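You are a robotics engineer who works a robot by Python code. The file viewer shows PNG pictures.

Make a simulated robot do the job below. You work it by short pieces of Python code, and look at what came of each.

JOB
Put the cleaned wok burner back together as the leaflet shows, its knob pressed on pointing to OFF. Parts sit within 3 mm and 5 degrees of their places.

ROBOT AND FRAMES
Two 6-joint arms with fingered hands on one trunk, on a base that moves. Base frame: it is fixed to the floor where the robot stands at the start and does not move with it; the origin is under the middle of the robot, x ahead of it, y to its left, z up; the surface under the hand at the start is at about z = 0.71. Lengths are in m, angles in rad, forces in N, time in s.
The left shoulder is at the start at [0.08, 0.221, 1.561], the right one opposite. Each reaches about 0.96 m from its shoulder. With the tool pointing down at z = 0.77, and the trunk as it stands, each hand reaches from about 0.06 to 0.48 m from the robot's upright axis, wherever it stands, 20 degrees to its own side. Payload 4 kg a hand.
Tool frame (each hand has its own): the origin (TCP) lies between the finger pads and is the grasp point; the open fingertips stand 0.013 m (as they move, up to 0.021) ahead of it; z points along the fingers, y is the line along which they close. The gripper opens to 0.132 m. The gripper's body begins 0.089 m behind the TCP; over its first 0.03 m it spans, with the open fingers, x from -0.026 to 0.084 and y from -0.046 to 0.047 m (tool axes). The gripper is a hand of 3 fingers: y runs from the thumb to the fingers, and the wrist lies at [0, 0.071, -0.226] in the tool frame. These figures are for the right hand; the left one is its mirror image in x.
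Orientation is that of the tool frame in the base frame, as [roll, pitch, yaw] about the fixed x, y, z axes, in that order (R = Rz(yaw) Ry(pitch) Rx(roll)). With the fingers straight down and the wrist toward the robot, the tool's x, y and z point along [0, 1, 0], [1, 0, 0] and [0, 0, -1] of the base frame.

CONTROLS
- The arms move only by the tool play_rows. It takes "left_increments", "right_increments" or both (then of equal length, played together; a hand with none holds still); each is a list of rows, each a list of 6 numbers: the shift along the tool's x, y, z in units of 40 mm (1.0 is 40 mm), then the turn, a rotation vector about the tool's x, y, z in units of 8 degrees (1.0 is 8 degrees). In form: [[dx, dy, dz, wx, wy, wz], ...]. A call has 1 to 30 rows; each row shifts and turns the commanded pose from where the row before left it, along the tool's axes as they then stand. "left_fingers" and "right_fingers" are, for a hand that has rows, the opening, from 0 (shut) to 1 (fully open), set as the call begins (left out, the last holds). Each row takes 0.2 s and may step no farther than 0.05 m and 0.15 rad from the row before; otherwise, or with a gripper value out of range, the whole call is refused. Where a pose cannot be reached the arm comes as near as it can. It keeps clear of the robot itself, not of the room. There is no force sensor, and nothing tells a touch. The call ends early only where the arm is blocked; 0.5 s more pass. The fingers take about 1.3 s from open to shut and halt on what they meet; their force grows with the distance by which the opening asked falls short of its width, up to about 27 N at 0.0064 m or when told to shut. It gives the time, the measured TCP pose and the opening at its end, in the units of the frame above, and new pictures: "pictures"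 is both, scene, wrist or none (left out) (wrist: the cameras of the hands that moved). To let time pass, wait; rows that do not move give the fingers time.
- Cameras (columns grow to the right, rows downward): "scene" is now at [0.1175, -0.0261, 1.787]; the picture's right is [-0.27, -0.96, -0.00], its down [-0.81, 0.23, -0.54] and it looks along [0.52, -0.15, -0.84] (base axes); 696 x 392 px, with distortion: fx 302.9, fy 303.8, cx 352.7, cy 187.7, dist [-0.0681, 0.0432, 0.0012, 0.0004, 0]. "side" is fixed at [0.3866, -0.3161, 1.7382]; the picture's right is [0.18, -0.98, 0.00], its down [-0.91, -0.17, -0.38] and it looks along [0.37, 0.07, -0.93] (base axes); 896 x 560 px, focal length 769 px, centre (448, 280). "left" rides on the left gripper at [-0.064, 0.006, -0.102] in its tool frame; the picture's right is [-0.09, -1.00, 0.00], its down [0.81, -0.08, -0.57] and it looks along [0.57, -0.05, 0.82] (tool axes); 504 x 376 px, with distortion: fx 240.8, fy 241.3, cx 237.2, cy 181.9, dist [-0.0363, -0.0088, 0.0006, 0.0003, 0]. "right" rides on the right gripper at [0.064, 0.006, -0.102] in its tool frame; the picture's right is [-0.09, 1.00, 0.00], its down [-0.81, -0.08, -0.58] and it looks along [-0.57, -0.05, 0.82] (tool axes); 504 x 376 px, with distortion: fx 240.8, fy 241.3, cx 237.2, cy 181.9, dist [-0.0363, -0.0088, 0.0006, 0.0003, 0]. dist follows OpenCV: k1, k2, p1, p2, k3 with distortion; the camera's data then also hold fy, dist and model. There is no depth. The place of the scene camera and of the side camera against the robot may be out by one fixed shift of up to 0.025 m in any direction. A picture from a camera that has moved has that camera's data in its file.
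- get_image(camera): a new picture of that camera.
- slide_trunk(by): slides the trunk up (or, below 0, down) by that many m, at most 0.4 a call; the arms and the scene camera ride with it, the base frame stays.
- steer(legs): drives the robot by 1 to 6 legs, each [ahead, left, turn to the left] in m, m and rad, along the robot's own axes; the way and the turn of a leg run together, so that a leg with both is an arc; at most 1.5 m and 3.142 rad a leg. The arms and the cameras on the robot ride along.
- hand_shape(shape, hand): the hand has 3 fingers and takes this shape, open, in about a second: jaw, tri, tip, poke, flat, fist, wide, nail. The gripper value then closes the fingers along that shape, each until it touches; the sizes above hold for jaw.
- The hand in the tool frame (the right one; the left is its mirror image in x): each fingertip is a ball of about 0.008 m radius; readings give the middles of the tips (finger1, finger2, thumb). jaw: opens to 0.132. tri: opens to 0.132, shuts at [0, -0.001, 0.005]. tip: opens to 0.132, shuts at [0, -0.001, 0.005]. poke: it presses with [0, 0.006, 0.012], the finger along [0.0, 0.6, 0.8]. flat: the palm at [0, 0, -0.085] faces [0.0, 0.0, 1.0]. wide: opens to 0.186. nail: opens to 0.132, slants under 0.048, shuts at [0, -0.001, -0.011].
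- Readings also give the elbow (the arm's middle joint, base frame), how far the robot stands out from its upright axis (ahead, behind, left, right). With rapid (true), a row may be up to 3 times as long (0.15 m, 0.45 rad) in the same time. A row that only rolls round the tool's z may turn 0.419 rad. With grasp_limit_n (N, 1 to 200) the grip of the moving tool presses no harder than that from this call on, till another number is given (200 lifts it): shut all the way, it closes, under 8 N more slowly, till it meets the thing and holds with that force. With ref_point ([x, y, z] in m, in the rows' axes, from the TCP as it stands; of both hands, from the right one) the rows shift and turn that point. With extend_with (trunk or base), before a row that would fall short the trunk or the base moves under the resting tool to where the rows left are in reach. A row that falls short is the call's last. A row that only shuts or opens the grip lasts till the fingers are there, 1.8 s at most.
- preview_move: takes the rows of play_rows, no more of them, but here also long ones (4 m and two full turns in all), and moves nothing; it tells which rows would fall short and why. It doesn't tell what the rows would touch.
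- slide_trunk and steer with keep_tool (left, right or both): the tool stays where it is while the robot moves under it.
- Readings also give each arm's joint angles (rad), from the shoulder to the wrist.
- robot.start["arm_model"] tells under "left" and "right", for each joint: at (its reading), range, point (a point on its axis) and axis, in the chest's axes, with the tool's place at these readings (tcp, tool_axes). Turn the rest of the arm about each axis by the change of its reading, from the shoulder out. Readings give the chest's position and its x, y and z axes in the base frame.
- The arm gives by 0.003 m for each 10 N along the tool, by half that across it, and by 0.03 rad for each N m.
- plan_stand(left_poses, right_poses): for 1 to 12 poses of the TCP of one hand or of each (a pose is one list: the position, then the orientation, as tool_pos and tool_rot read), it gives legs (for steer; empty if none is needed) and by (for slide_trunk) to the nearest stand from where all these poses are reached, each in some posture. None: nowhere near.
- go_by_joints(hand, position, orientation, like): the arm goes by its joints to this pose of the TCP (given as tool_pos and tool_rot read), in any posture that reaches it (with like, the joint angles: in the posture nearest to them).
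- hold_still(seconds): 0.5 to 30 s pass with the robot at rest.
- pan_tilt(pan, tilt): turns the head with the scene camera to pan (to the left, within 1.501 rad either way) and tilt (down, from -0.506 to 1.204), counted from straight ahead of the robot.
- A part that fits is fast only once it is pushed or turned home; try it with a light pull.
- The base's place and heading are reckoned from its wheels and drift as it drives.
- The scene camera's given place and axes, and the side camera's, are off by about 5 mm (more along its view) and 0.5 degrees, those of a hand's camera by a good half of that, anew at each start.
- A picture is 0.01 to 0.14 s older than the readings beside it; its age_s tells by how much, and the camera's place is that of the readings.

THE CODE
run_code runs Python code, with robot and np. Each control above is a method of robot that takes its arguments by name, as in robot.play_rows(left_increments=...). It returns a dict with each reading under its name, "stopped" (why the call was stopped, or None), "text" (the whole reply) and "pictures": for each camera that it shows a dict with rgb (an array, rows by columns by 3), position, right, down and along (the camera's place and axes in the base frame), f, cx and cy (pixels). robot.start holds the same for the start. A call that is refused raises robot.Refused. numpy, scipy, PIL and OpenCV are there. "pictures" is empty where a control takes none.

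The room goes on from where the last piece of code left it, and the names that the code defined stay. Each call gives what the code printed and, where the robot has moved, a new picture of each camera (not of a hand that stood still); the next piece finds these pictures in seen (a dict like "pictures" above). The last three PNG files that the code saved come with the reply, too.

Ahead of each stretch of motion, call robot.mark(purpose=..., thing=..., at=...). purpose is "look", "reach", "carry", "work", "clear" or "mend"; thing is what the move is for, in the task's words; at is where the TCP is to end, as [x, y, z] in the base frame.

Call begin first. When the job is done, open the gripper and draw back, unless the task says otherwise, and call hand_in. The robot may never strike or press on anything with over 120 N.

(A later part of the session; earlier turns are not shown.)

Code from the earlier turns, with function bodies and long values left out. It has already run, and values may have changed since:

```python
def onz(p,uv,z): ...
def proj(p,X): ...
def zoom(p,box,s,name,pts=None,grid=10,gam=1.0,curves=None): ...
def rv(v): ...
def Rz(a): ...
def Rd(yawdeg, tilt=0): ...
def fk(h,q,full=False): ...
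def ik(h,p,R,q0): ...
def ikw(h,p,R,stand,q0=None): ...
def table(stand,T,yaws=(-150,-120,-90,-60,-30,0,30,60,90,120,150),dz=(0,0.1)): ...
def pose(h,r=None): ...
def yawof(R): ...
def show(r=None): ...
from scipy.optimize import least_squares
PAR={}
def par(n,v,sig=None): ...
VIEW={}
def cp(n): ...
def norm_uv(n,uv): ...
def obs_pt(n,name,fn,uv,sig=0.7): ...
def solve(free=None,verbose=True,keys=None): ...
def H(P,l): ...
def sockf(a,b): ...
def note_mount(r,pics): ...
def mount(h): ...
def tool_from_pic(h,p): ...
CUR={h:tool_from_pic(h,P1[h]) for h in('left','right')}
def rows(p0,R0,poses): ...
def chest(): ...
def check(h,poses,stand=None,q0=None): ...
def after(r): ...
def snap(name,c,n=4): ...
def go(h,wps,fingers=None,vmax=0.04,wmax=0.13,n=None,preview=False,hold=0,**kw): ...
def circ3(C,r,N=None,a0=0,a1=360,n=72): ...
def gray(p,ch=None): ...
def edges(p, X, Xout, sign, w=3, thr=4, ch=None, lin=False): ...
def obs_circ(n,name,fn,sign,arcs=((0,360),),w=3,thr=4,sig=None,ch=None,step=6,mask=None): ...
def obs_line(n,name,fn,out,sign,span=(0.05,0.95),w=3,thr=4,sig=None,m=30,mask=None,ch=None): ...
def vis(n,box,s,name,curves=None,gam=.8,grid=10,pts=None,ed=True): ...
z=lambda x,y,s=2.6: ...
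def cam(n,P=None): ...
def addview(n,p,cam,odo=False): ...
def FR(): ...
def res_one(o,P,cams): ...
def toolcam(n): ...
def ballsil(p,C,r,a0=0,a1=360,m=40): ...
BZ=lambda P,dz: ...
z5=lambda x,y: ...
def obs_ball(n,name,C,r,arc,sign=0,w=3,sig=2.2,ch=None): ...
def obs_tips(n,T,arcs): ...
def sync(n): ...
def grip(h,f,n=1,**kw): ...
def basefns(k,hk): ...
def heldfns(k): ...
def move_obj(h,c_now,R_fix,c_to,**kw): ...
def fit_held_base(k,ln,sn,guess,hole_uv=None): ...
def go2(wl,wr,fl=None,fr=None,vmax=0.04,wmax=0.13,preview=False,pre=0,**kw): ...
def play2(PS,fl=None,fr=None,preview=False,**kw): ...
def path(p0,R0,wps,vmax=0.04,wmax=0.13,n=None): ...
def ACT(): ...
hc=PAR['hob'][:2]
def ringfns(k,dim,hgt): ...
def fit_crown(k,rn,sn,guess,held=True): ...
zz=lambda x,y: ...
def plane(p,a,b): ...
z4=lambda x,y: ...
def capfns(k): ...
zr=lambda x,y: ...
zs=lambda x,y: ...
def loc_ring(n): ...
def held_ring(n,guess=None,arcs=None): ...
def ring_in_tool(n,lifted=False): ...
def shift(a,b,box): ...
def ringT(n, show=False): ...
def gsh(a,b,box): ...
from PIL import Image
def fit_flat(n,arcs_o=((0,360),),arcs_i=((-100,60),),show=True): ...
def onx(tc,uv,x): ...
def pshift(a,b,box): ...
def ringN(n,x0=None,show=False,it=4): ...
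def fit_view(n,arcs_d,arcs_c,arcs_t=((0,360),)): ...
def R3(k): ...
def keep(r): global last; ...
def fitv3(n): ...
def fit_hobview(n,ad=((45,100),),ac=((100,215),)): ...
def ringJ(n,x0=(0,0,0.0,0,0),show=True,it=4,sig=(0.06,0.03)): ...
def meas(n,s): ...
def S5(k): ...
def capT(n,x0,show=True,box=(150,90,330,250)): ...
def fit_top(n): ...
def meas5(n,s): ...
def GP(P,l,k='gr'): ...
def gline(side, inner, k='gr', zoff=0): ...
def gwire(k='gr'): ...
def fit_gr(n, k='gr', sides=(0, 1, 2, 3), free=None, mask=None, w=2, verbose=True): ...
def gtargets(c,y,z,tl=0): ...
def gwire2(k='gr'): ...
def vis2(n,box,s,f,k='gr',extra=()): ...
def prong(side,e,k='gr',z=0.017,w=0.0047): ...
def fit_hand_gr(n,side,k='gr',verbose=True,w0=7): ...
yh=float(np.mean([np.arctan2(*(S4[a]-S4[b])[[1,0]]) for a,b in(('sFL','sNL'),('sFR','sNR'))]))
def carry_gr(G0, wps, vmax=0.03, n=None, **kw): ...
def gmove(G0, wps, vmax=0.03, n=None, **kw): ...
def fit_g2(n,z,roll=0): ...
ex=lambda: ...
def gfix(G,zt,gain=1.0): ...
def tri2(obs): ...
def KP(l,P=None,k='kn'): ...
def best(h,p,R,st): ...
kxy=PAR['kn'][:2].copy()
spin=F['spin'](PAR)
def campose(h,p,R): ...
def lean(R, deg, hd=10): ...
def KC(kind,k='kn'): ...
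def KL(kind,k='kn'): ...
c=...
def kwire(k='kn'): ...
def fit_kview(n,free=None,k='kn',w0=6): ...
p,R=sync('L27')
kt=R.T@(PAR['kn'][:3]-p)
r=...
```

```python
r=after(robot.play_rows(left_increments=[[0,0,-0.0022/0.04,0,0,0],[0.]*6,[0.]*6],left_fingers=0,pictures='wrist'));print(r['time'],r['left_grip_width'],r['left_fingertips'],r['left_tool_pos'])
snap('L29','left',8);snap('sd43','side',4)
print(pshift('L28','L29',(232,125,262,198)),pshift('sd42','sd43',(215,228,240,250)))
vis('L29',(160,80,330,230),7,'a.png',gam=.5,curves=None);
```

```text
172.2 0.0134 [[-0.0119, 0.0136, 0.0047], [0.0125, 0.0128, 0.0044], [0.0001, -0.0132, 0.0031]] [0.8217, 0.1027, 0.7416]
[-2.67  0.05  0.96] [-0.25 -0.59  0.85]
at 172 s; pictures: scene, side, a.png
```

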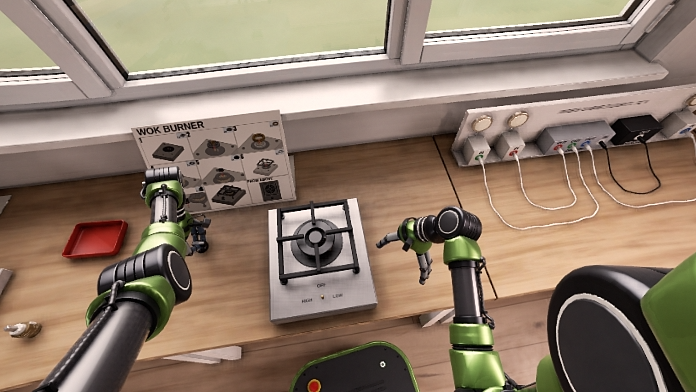

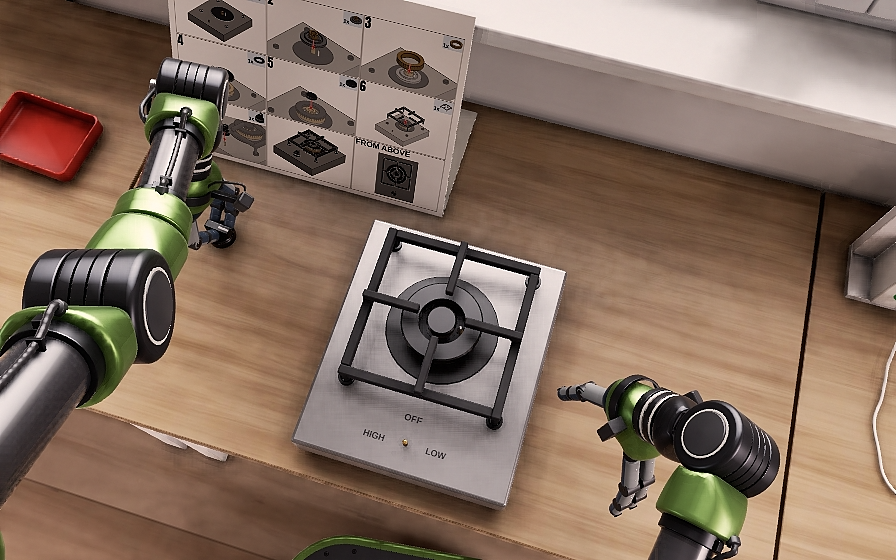

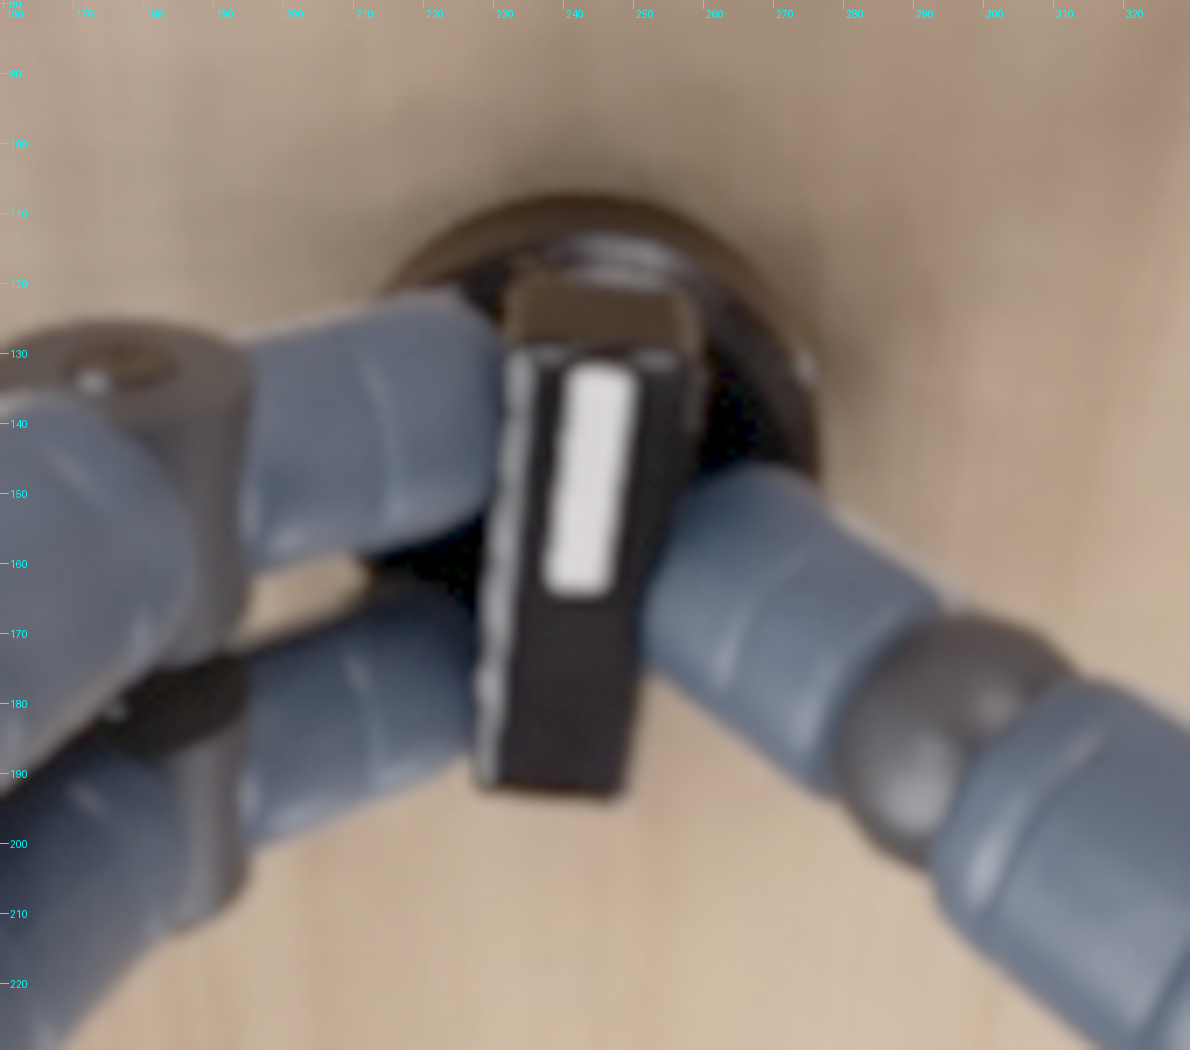

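```python
robot.mark(purpose='carry',thing='knob',at=[float(spin[0]),float(spin[1]),0.80])
r=after(robot.slide_trunk(by=0.0725));print(r['chest position'],r['left_tool_pos'],r['left_fingertips'])
snap('L30','left',8)
print(pshift('L29','L30',(232,125,258,198)))
# the knob's pose in the tool frame
def knobT(n,x0,show=True):
    tc=toolcam(n);g=dict(tc);g['rgb']=VIEW[n]['p']['rgb'];x=np.array(x0,float);r_,hb,hr,L,w=PAR['kns']
    B0=np.array([[-1,0,0],[0,1,0],[0,0,-1.]])  # knob axes in the tool frame: mark toward -x, up toward -z
    T=lambda x,l:x[:3]+(rv(x[3:])@B0@np.array(l,float).T).T
    arc=lambda r,z,a,b,m=14:np.c_[r*np.cos(np.radians(np.linspace(a,b,m))),r*np.sin(np.radians(np.linspace(a,b,m))),np.full(m,z)]
    seg=lambda a,b,m=10:np.linspace(a,b,m)
    FE=[(arc(r_,0,-48,52),arc(r_*1.03,0,-48,52),1),(seg([-L,-0.003,hr-.0005],[-L,0.003,hr-.0005],5),seg([-L-.001,-0.003,hr-.0005],[-L-.001,0.003,hr-.0005],5),1),
        (seg([0.004,0.002,hr],[0.015,0.002,hr]),seg([0.004,0.003,hr],[0.015,0.003,hr]),-1),(seg([0.004,-0.002,hr],[0.015,-0.002,hr]),seg([0.004,-0.003,hr],[0.015,-0.003,hr]),-1)]
    for k in range(3):
        E=[edges(g,T(x,a),T(x,b),s,5-k,2) for a,b,s in FE]
        def f(x):
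            o=[]
            for (a,b,s),e in zip(FE,E):
                uv=proj(tc,T(x,a));t=np.gradient(uv,axis=0);t/=np.linalg.norm(t,axis=1)[:,None]
                for q in e:
                    i=np.argmin(np.linalg.norm(uv-q,axis=1));d=q-uv[i];o.append((d[0]*t[i,1]-d[1]*t[i,0])/0.4)
            return np.r_[o,(x[2]-x0[2])/0.001,x[3]/0.03,x[4]/0.015]
        x=least_squares(f,x,loss='soft_l1',x_scale=1e-3).x
    print(n,[len(e) for e in E],'bottom centre mm',np.round(x[:3]*1000,2),'rot deg',np.round(np.degrees(x[3:]),2))
    if show: zoom(VIEW[n]['p'],(180,90,310,210),9,'a.png',gam=.5,grid=10,pts=np.concatenate(E),curves=[proj(tc,T(x,c)) for c in(arc(r_,0,0,360,60),arc(r_,hb-.0015,0,360,60),np.array([[L,w,hr],[L,-w,hr],[-L,-w,hr],[-L,w,hr],[L,w,hr]]))])
    return x,T
print('before the grip:');knobT('L27',np.r_[kt,0,0,0],False)
xk,KT=knobT('L30',np.r_[kt,0,0,0])
Rs=Rd(np.degrees(yh)+90)@rv(-xk[3:]);tg=np.r_[spin[:2],0.794]-Rs@xk[:3];print(tg,yawof(Rs),Rs[:,2])
wl=[(np.r_[kxy+[-0.004,-0.014],0.798],lean(Rd(9),6)),(np.array([0.785,0.045,0.797]),lean(Rd(50),12)),(np.array([0.69,-0.01,0.815]),lean(Rd(76),8)),(np.array([0.595,-0.07,0.832]),lean(Rd(83),2)),(np.array([0.568,-0.16,0.833]),Rs),(tg,Rs)]
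PS=go('left',wl,preview=True,vmax=0.04)
```

```text
[0.2356, -0.2401, 1.4338] [0.8222, 0.1034, 0.812] [[-0.0122, 0.011, 0.0041], [0.0124, 0.0116, 0.0041], [0.0, -0.012, 0.0023]]
[-0.08  0.22  0.98]
before the grip:
L27 [14, 5, 10, 10] bottom centre mm [-1.3  -0.24 29.55] rot deg [ 0.24 -0.26  1.69]
L30 [14, 5, 10, 10] bottom centre mm [-0.83 -0.81 30.02] rot deg [ 2.11 -0.1   0.09]
[ 0.5634 -0.2245  0.824 ] 83.50052507489555 [ 0.0025  0.0368 -0.9993]
21 rows ([0.09, 0.08, 0.08, 0.07, 0.06, 0.06, 0.07, 0.09, 0.12, 0.15, 0.17, 0.19, 0.22, 0.23, 0.24, 0.27, 0.34, 0.43, 0.51, 0.58, 0.61], array([-0.5187, -0.231 ,  0.    ,  1.8861,  0.6114, -1.401 ,  1.9474]))
every row is in reach
left fingertips at the last pose, as now bent (base frame): [[0.574, -0.213, 0.821], [0.55, -0.21, 0.821], [0.559, -0.235, 0.822]]
at 174 s; pictures: scene, right, left, side, a.png
```

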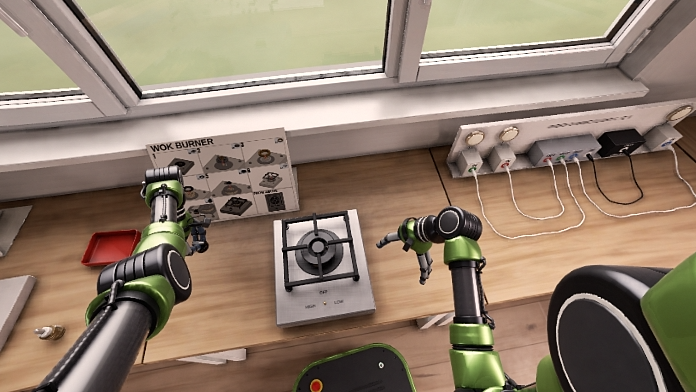

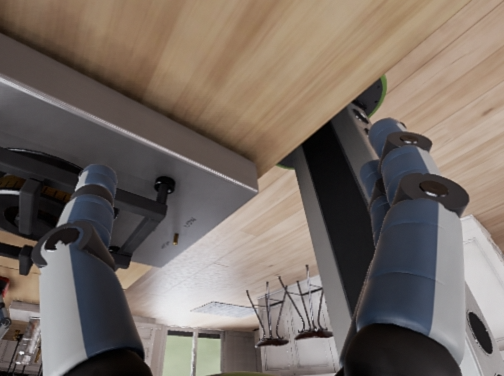

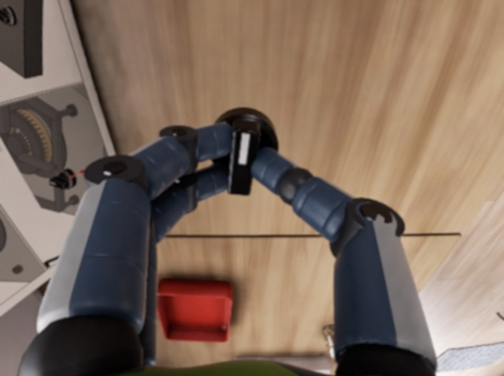

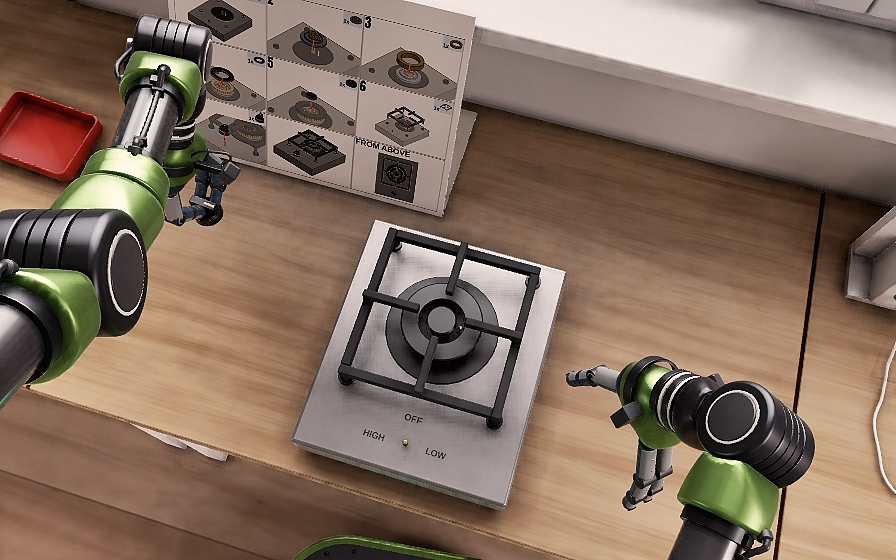

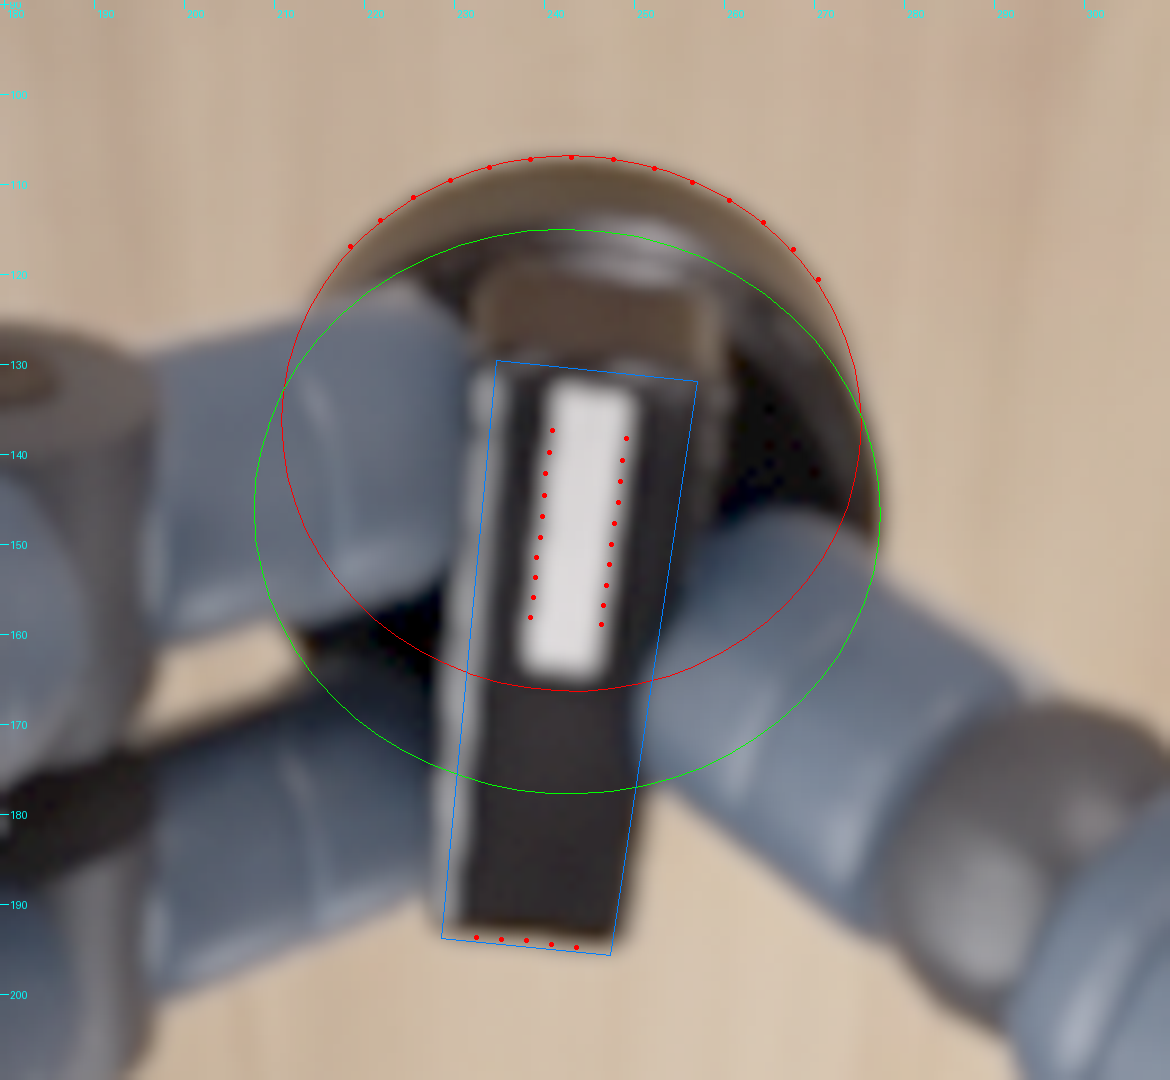

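```python
r=go('left',wl,vmax=0.04);print(r['left_fingertips'],r['chest position']);CMD=(tg.copy(),Rs.copy())
snap('L31','left',8);snap('R75','right',10);snap('sd44','side',8);snap('sc7','scene',6)
xk1,_=knobT('L31',xk,False)
def kworld(n,x):
    p,R=CUR['left'];r_,hb,hr,L,w=PAR['kns'];t=np.radians(np.linspace(0,360,40))
    cs=[np.c_[r_*np.cos(t),r_*np.sin(t),0*t+z] for z in(0,hb-.0015)]+[np.array([[L,w,hr],[L,-w,hr],[-L,-w,hr],[-L,w,hr],[L,w,hr]]),np.array([[0,0,0],[0,0,-0.026]])]
    return [p+(R@KT(x,c).T).T for c in cs]
sp_=[np.array([spin,spin*[1,1,0]+[0,0,0.7677]]),circ3(spin,0.003)]
def hobwire():
    t=np.linspace(0,1,14)[:,None];out=[]
    for e in(1,-1):
        A,B=prong(2,e,'g2')(PAR);B=A+(B-A)*(0.1039-0.035)/0.055;out.append(A+t*(B-A))
    for inner in(0,1):
        A,B=gline(2,inner,'g2')(PAR);out.append(A+(0.25+0.5*t)*(B-A))
    A,B=H(PAR,[-0.192,0.1,0]),H(PAR,[-0.192,-0.1,0]);out.append(A+t*(B-A))
    return out
vis('L31',(60,0,420,270),3.6,'a.png',gam=.6,grid=20,curves=sp_+hobwire())
vis('R75',(130,205,230,305),10,'b.png',gam=.7,curves=sp_+kworld('R75',xk));vis('sd44',(360,390,460,490),10,'c.png',gam=.7,curves=sp_+kworld('sd44',xk));
```

```text
left t 179.1 at [ 0.5611 -0.223   0.8255] yaw 83.47 z [ 0.0029  0.0316 -0.9995] err mm [-2.3  1.5  1.5] w 0.0131
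[[-0.0122, 0.011, 0.0041], [0.0124, 0.0116, 0.0041], [0.0, -0.012, 0.0023]] [0.2335, -0.2413, 1.4339]
L31 [14, 5, 10, 10] bottom centre mm [-0.76 -0.9  30.99] rot deg [ 1.64  0.03 -0.11]
at 179 s; pictures: scene, left, side, a.png, b.png, c.png
```

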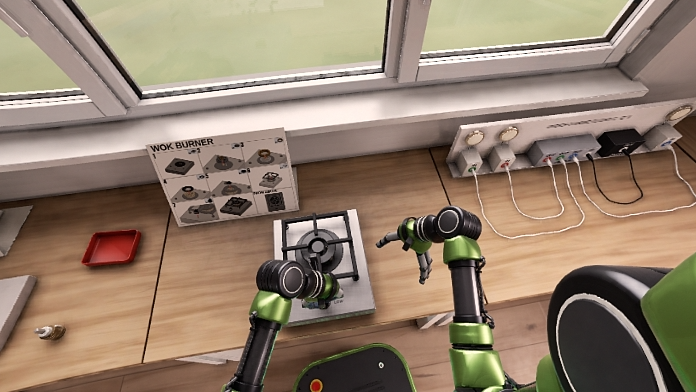

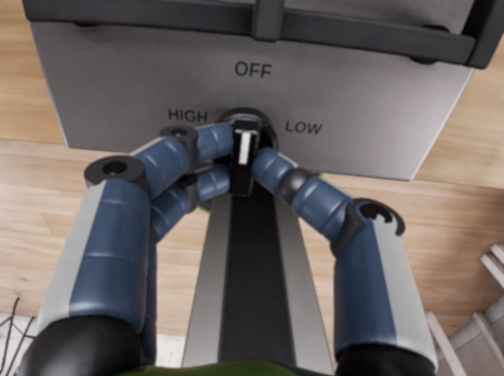

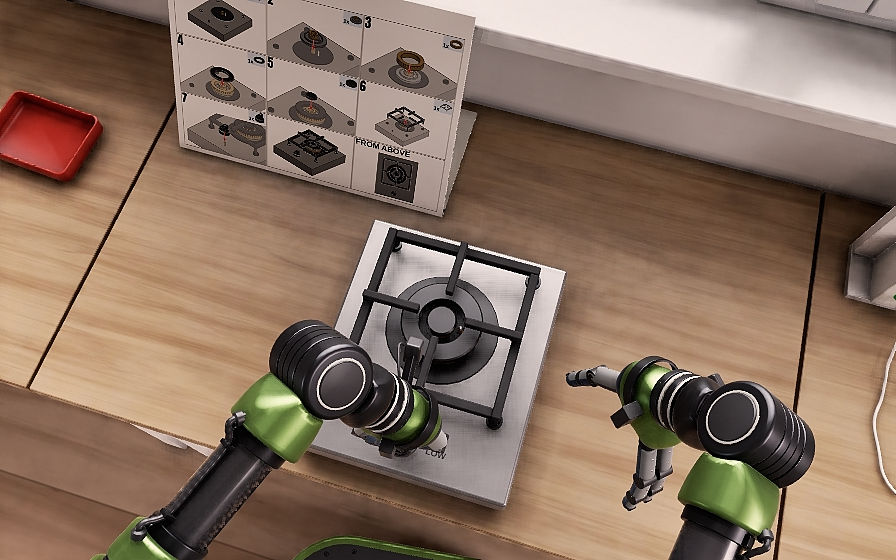

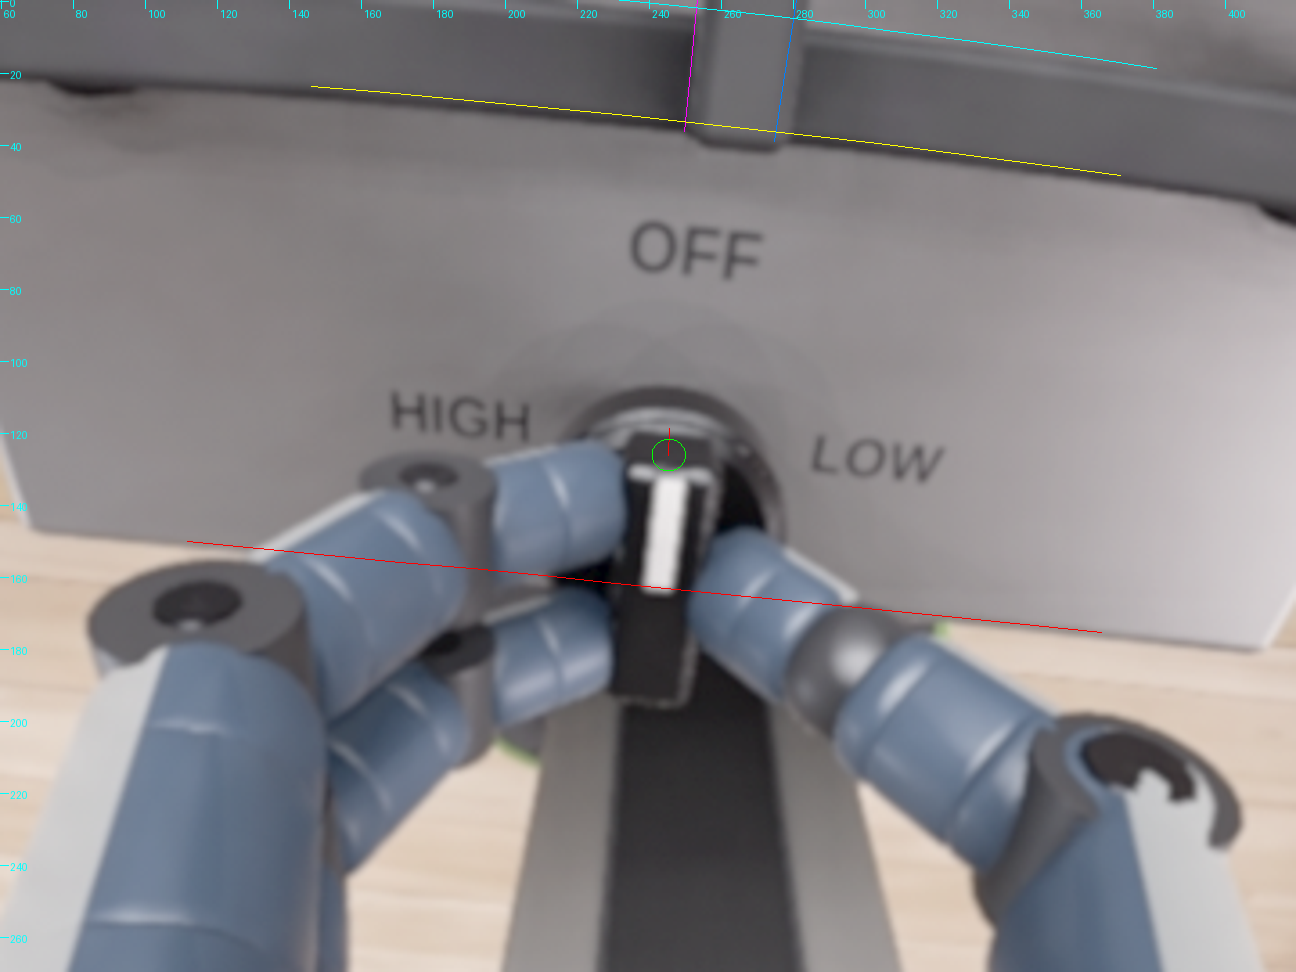

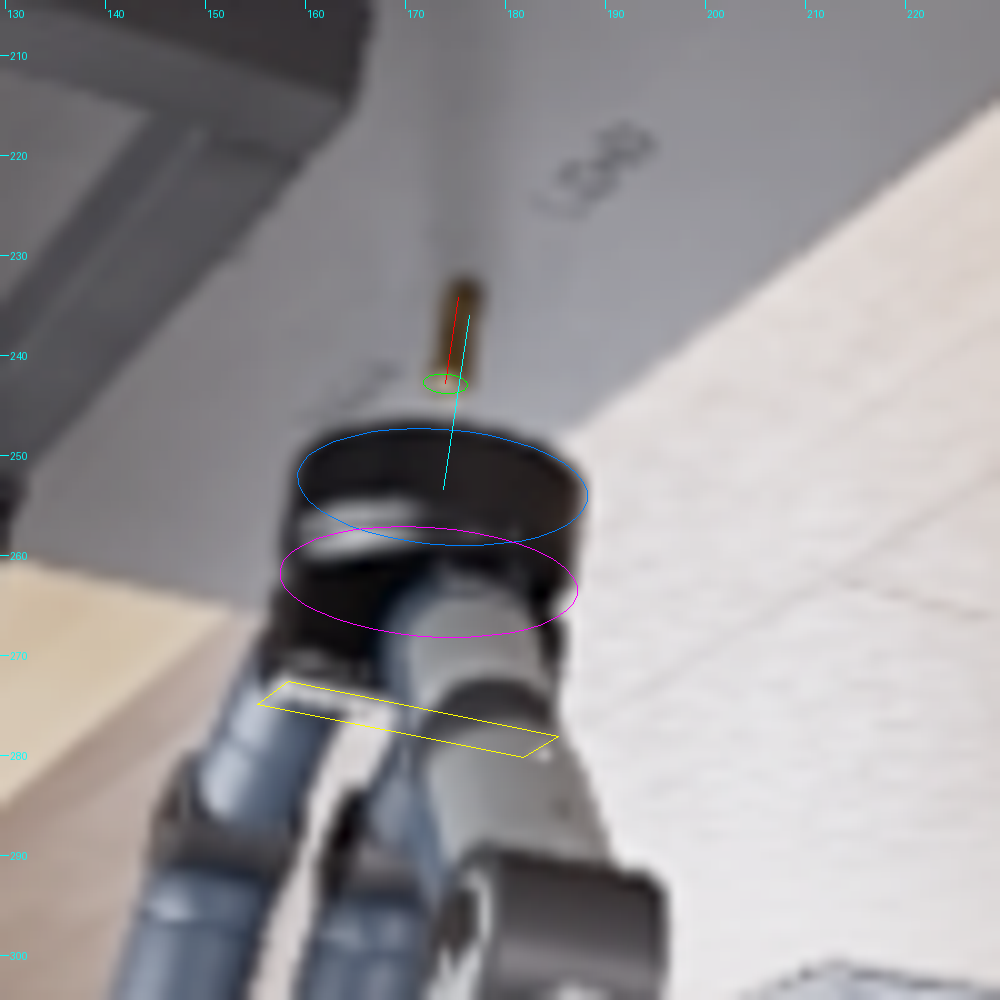

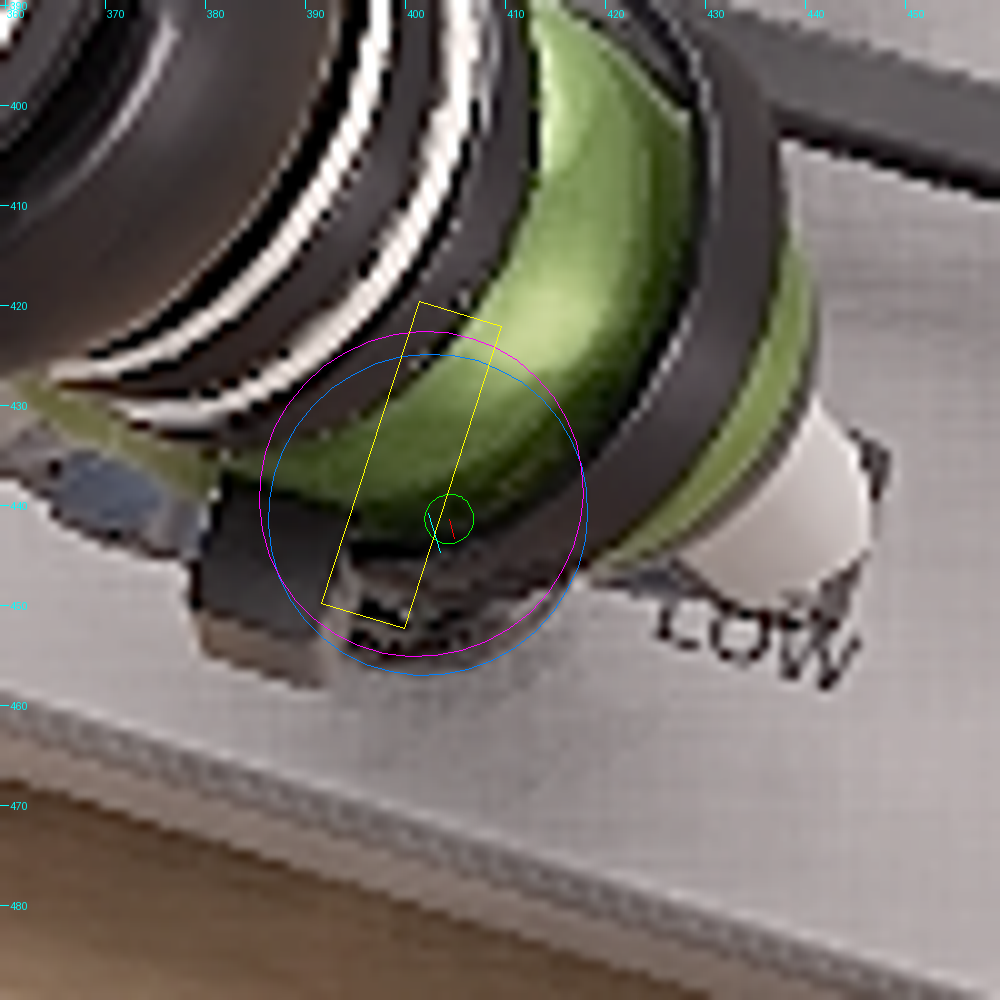

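```python
import cv2
ZT=0.7677
def rect(n,cx,cy,hx,hy,res=0.00025,z=ZT):
    xs=cx+np.arange(hx,-hx,-res);ys=cy+np.arange(hy,-hy,-res);X,Y=np.meshgrid(xs,ys,indexing='ij')
    W=np.c_[hc+(Rz(yh)[:2,:2]@np.c_[X.ravel(),Y.ravel()].T).T,np.full(X.size,z)]
    p=cp(n);uv=proj(p,W).astype(np.float32)
    return cv2.remap(p['rgb'].astype(np.float32).mean(2),uv[:,0].reshape(X.shape),uv[:,1].reshape(X.shape),cv2.INTER_CUBIC),X,Y
LAB={'OFF':(-0.1225,0.0,0.008,0.016),'HIGH':(-0.1565,0.0405,0.008,0.018),'LOW':(-0.1565,-0.0405,0.008,0.018)}
ims=[rect(n,-0.145,0,0.045,0.075)[0] for n in('sd40','L31')]
Image.fromarray(np.clip(np.vstack(ims),0,255).astype(np.uint8)).resize((1200,1440)).save('a.png')
def cent(n,k):
    im,X,Y=rect(n,*LAB[k]);bg=cv2.GaussianBlur(cv2.dilate(im,np.ones((21,21))),(0,0),6) 
    A=np.c_[np.ones(X.size),X.ravel(),Y.ravel()];m=np.ones(X.size,bool)
    sm=cv2.GaussianBlur(im,(0,0),3).ravel()
    for it in range(4):
        co=np.linalg.lstsq(A[m],sm[m],rcond=None)[0];d=1-sm/(A@co);m=d<0.02
    wgt=np.clip(d-0.04,0,None);return np.array([wgt@X.ravel(),wgt@Y.ravel()])/wgt.sum()
for k in LAB: print(k,[np.round(cent(n,k)*1000,2) for n in('sd40','sd33','sd25','L31') if not(n=='sd33')])
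# spindle top in the side picture
im=VIEW['sd40']['p']['rgb'].astype(float);sub=im[434:450,397:413];wy=np.clip((sub[...,0]-sub[...,2])-15,0,None);vv,uu=np.mgrid[434:450,397:413]
uv=np.array([(wy*uu).sum(),(wy*vv).sum()])/wy.sum();print(uv,[Rz(-yh)[:2,:2]@(onz(cp('sd40'),uv,z)[:2]-hc) for z in(0.776,0.781)],Rz(-yh)[:2,:2]@(spin[:2]-hc))
vis('sd40',(392,429,418,455),30,'b.png',gam=.9,grid=5,curves=sp_);
```

```text
OFF [array([-123.53,    0.44]), array([-123.68,    0.99]), array([-123.58,    0.01])]
HIGH [array([-157.6 ,   41.24]), array([-157.59,   41.42]), array([-158.49,   37.9 ])]
LOW [array([-157.7 ,  -40.49]), array([-157.67,  -40.12]), array([-158.62,  -41.79])]
[404.4462 441.9557] [array([-0.1565,  0.0001]), array([-0.1573, -0.0004])] [-0.1567 -0.0002]
at 179 s; pictures: a.png, b.png
```

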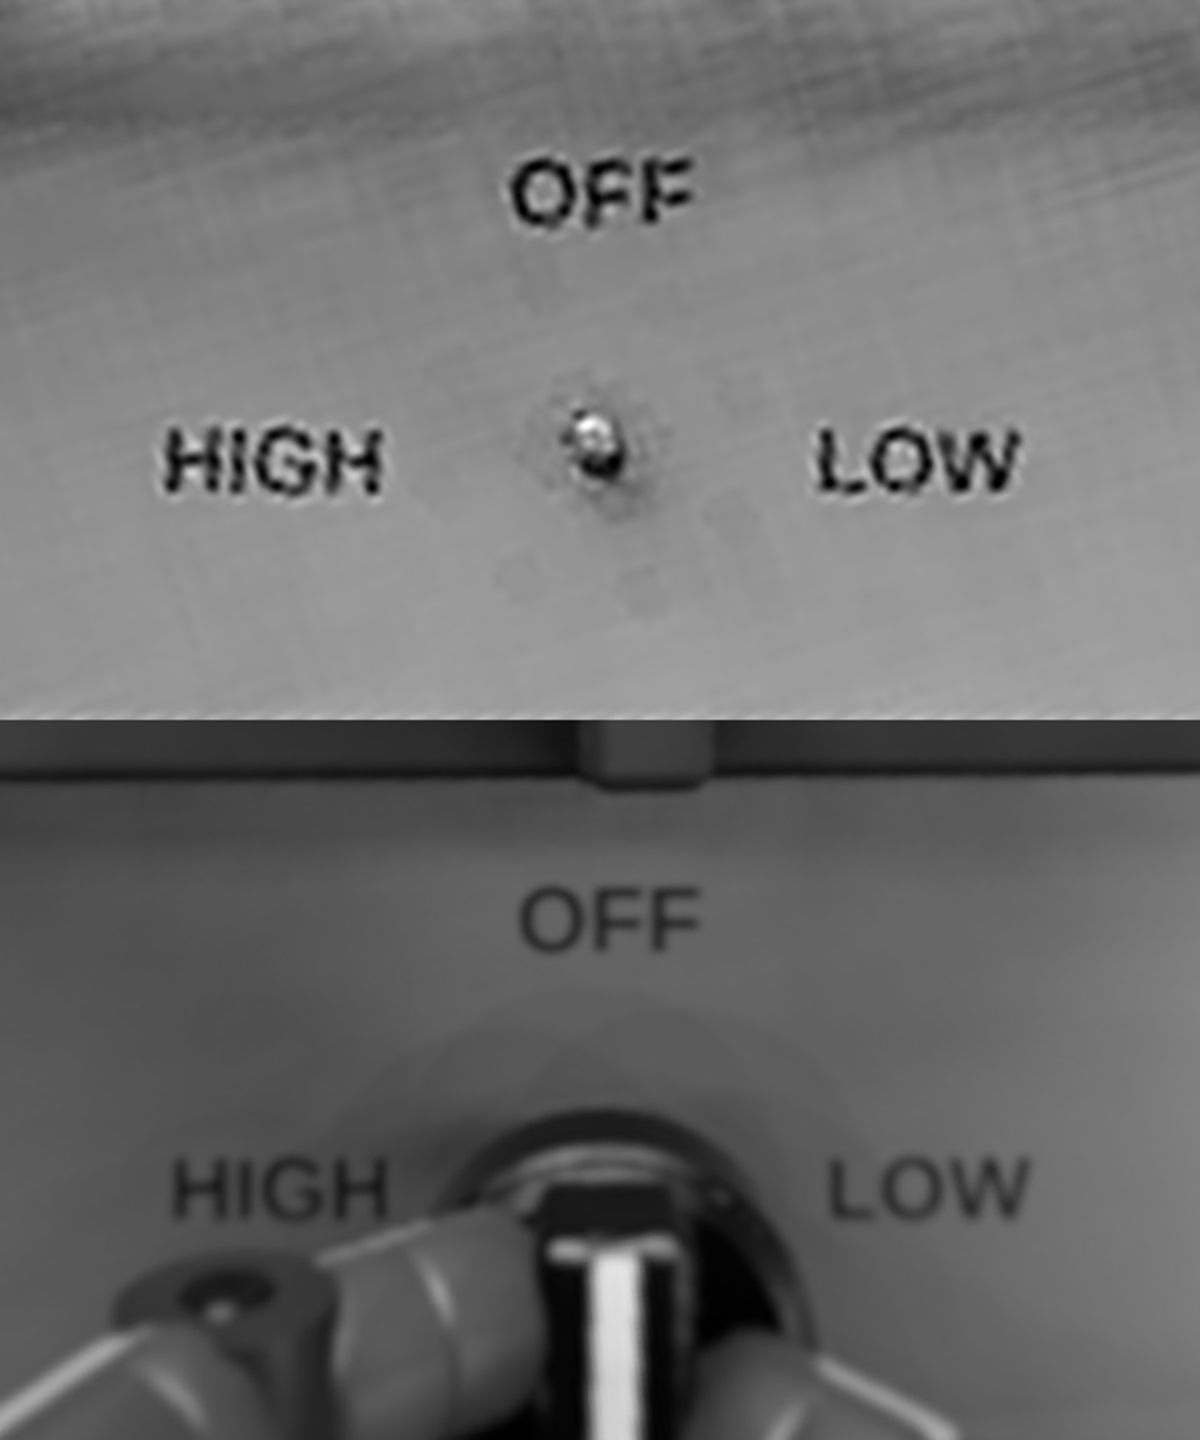

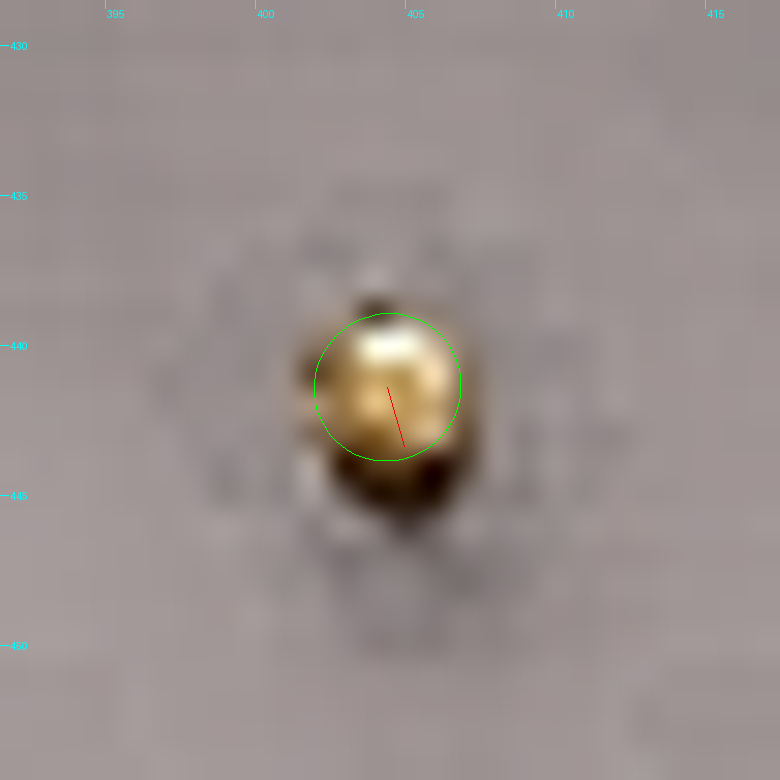

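```python
robot.mark(purpose="carry",thing="knob",at=[0.5632,-0.2257,0.8145])
p,R=CUR['left']
d=np.array([-0.0001,-0.0013,-0.0095])
r=go('left',[(p+d,R)],n=2,hold=1)
CMD=(CMD[0]+d,CMD[1])
print('cmd',CMD[0],'meas-cmd mm',np.round((CUR['left'][0]-CMD[0])*1000,1))
snap('L32','left',6);snap('R76','right',6);snap('sd45','side',4)
for k in('OFF','LOW'): print(k,np.round(cent('L32',k)*1000,2),np.round(cent('L31',k)*1000,2))
xk2,KT2=knobT('L32',xk)
kw=kworld('L32',xk2);print('knob bottom',kw[3][0])
vis('R76',(120,170,240,270),8,'b.png',curves=kw+[sp_] if not isinstance(sp_,list) else kw+sp_)
vis('R76',(120,170,240,270),8,'c.png')
```

```text
left t 179.9 at [ 0.5608 -0.2242  0.817 ] yaw 83.31 z [ 0.0014  0.0324 -0.9995] err mm [-0.2  0.1  1. ] w 0.0131
cmd [ 0.5633 -0.2258  0.8145] meas-cmd mm [-2.5  1.6  2.5]
OFF [-123.8     0.59] [-123.58    0.01]
LOW [-159.32  -40.08] [-158.62  -41.79]
L32 [13, 5, 10, 10] bottom centre mm [-0.78 -0.94 30.96] rot deg [ 1.73  0.03 -0.1 ]
knob bottom [ 0.5615 -0.2242  0.786 ]
at 180 s; pictures: scene, left, side, a.png, b.png, c.png
```

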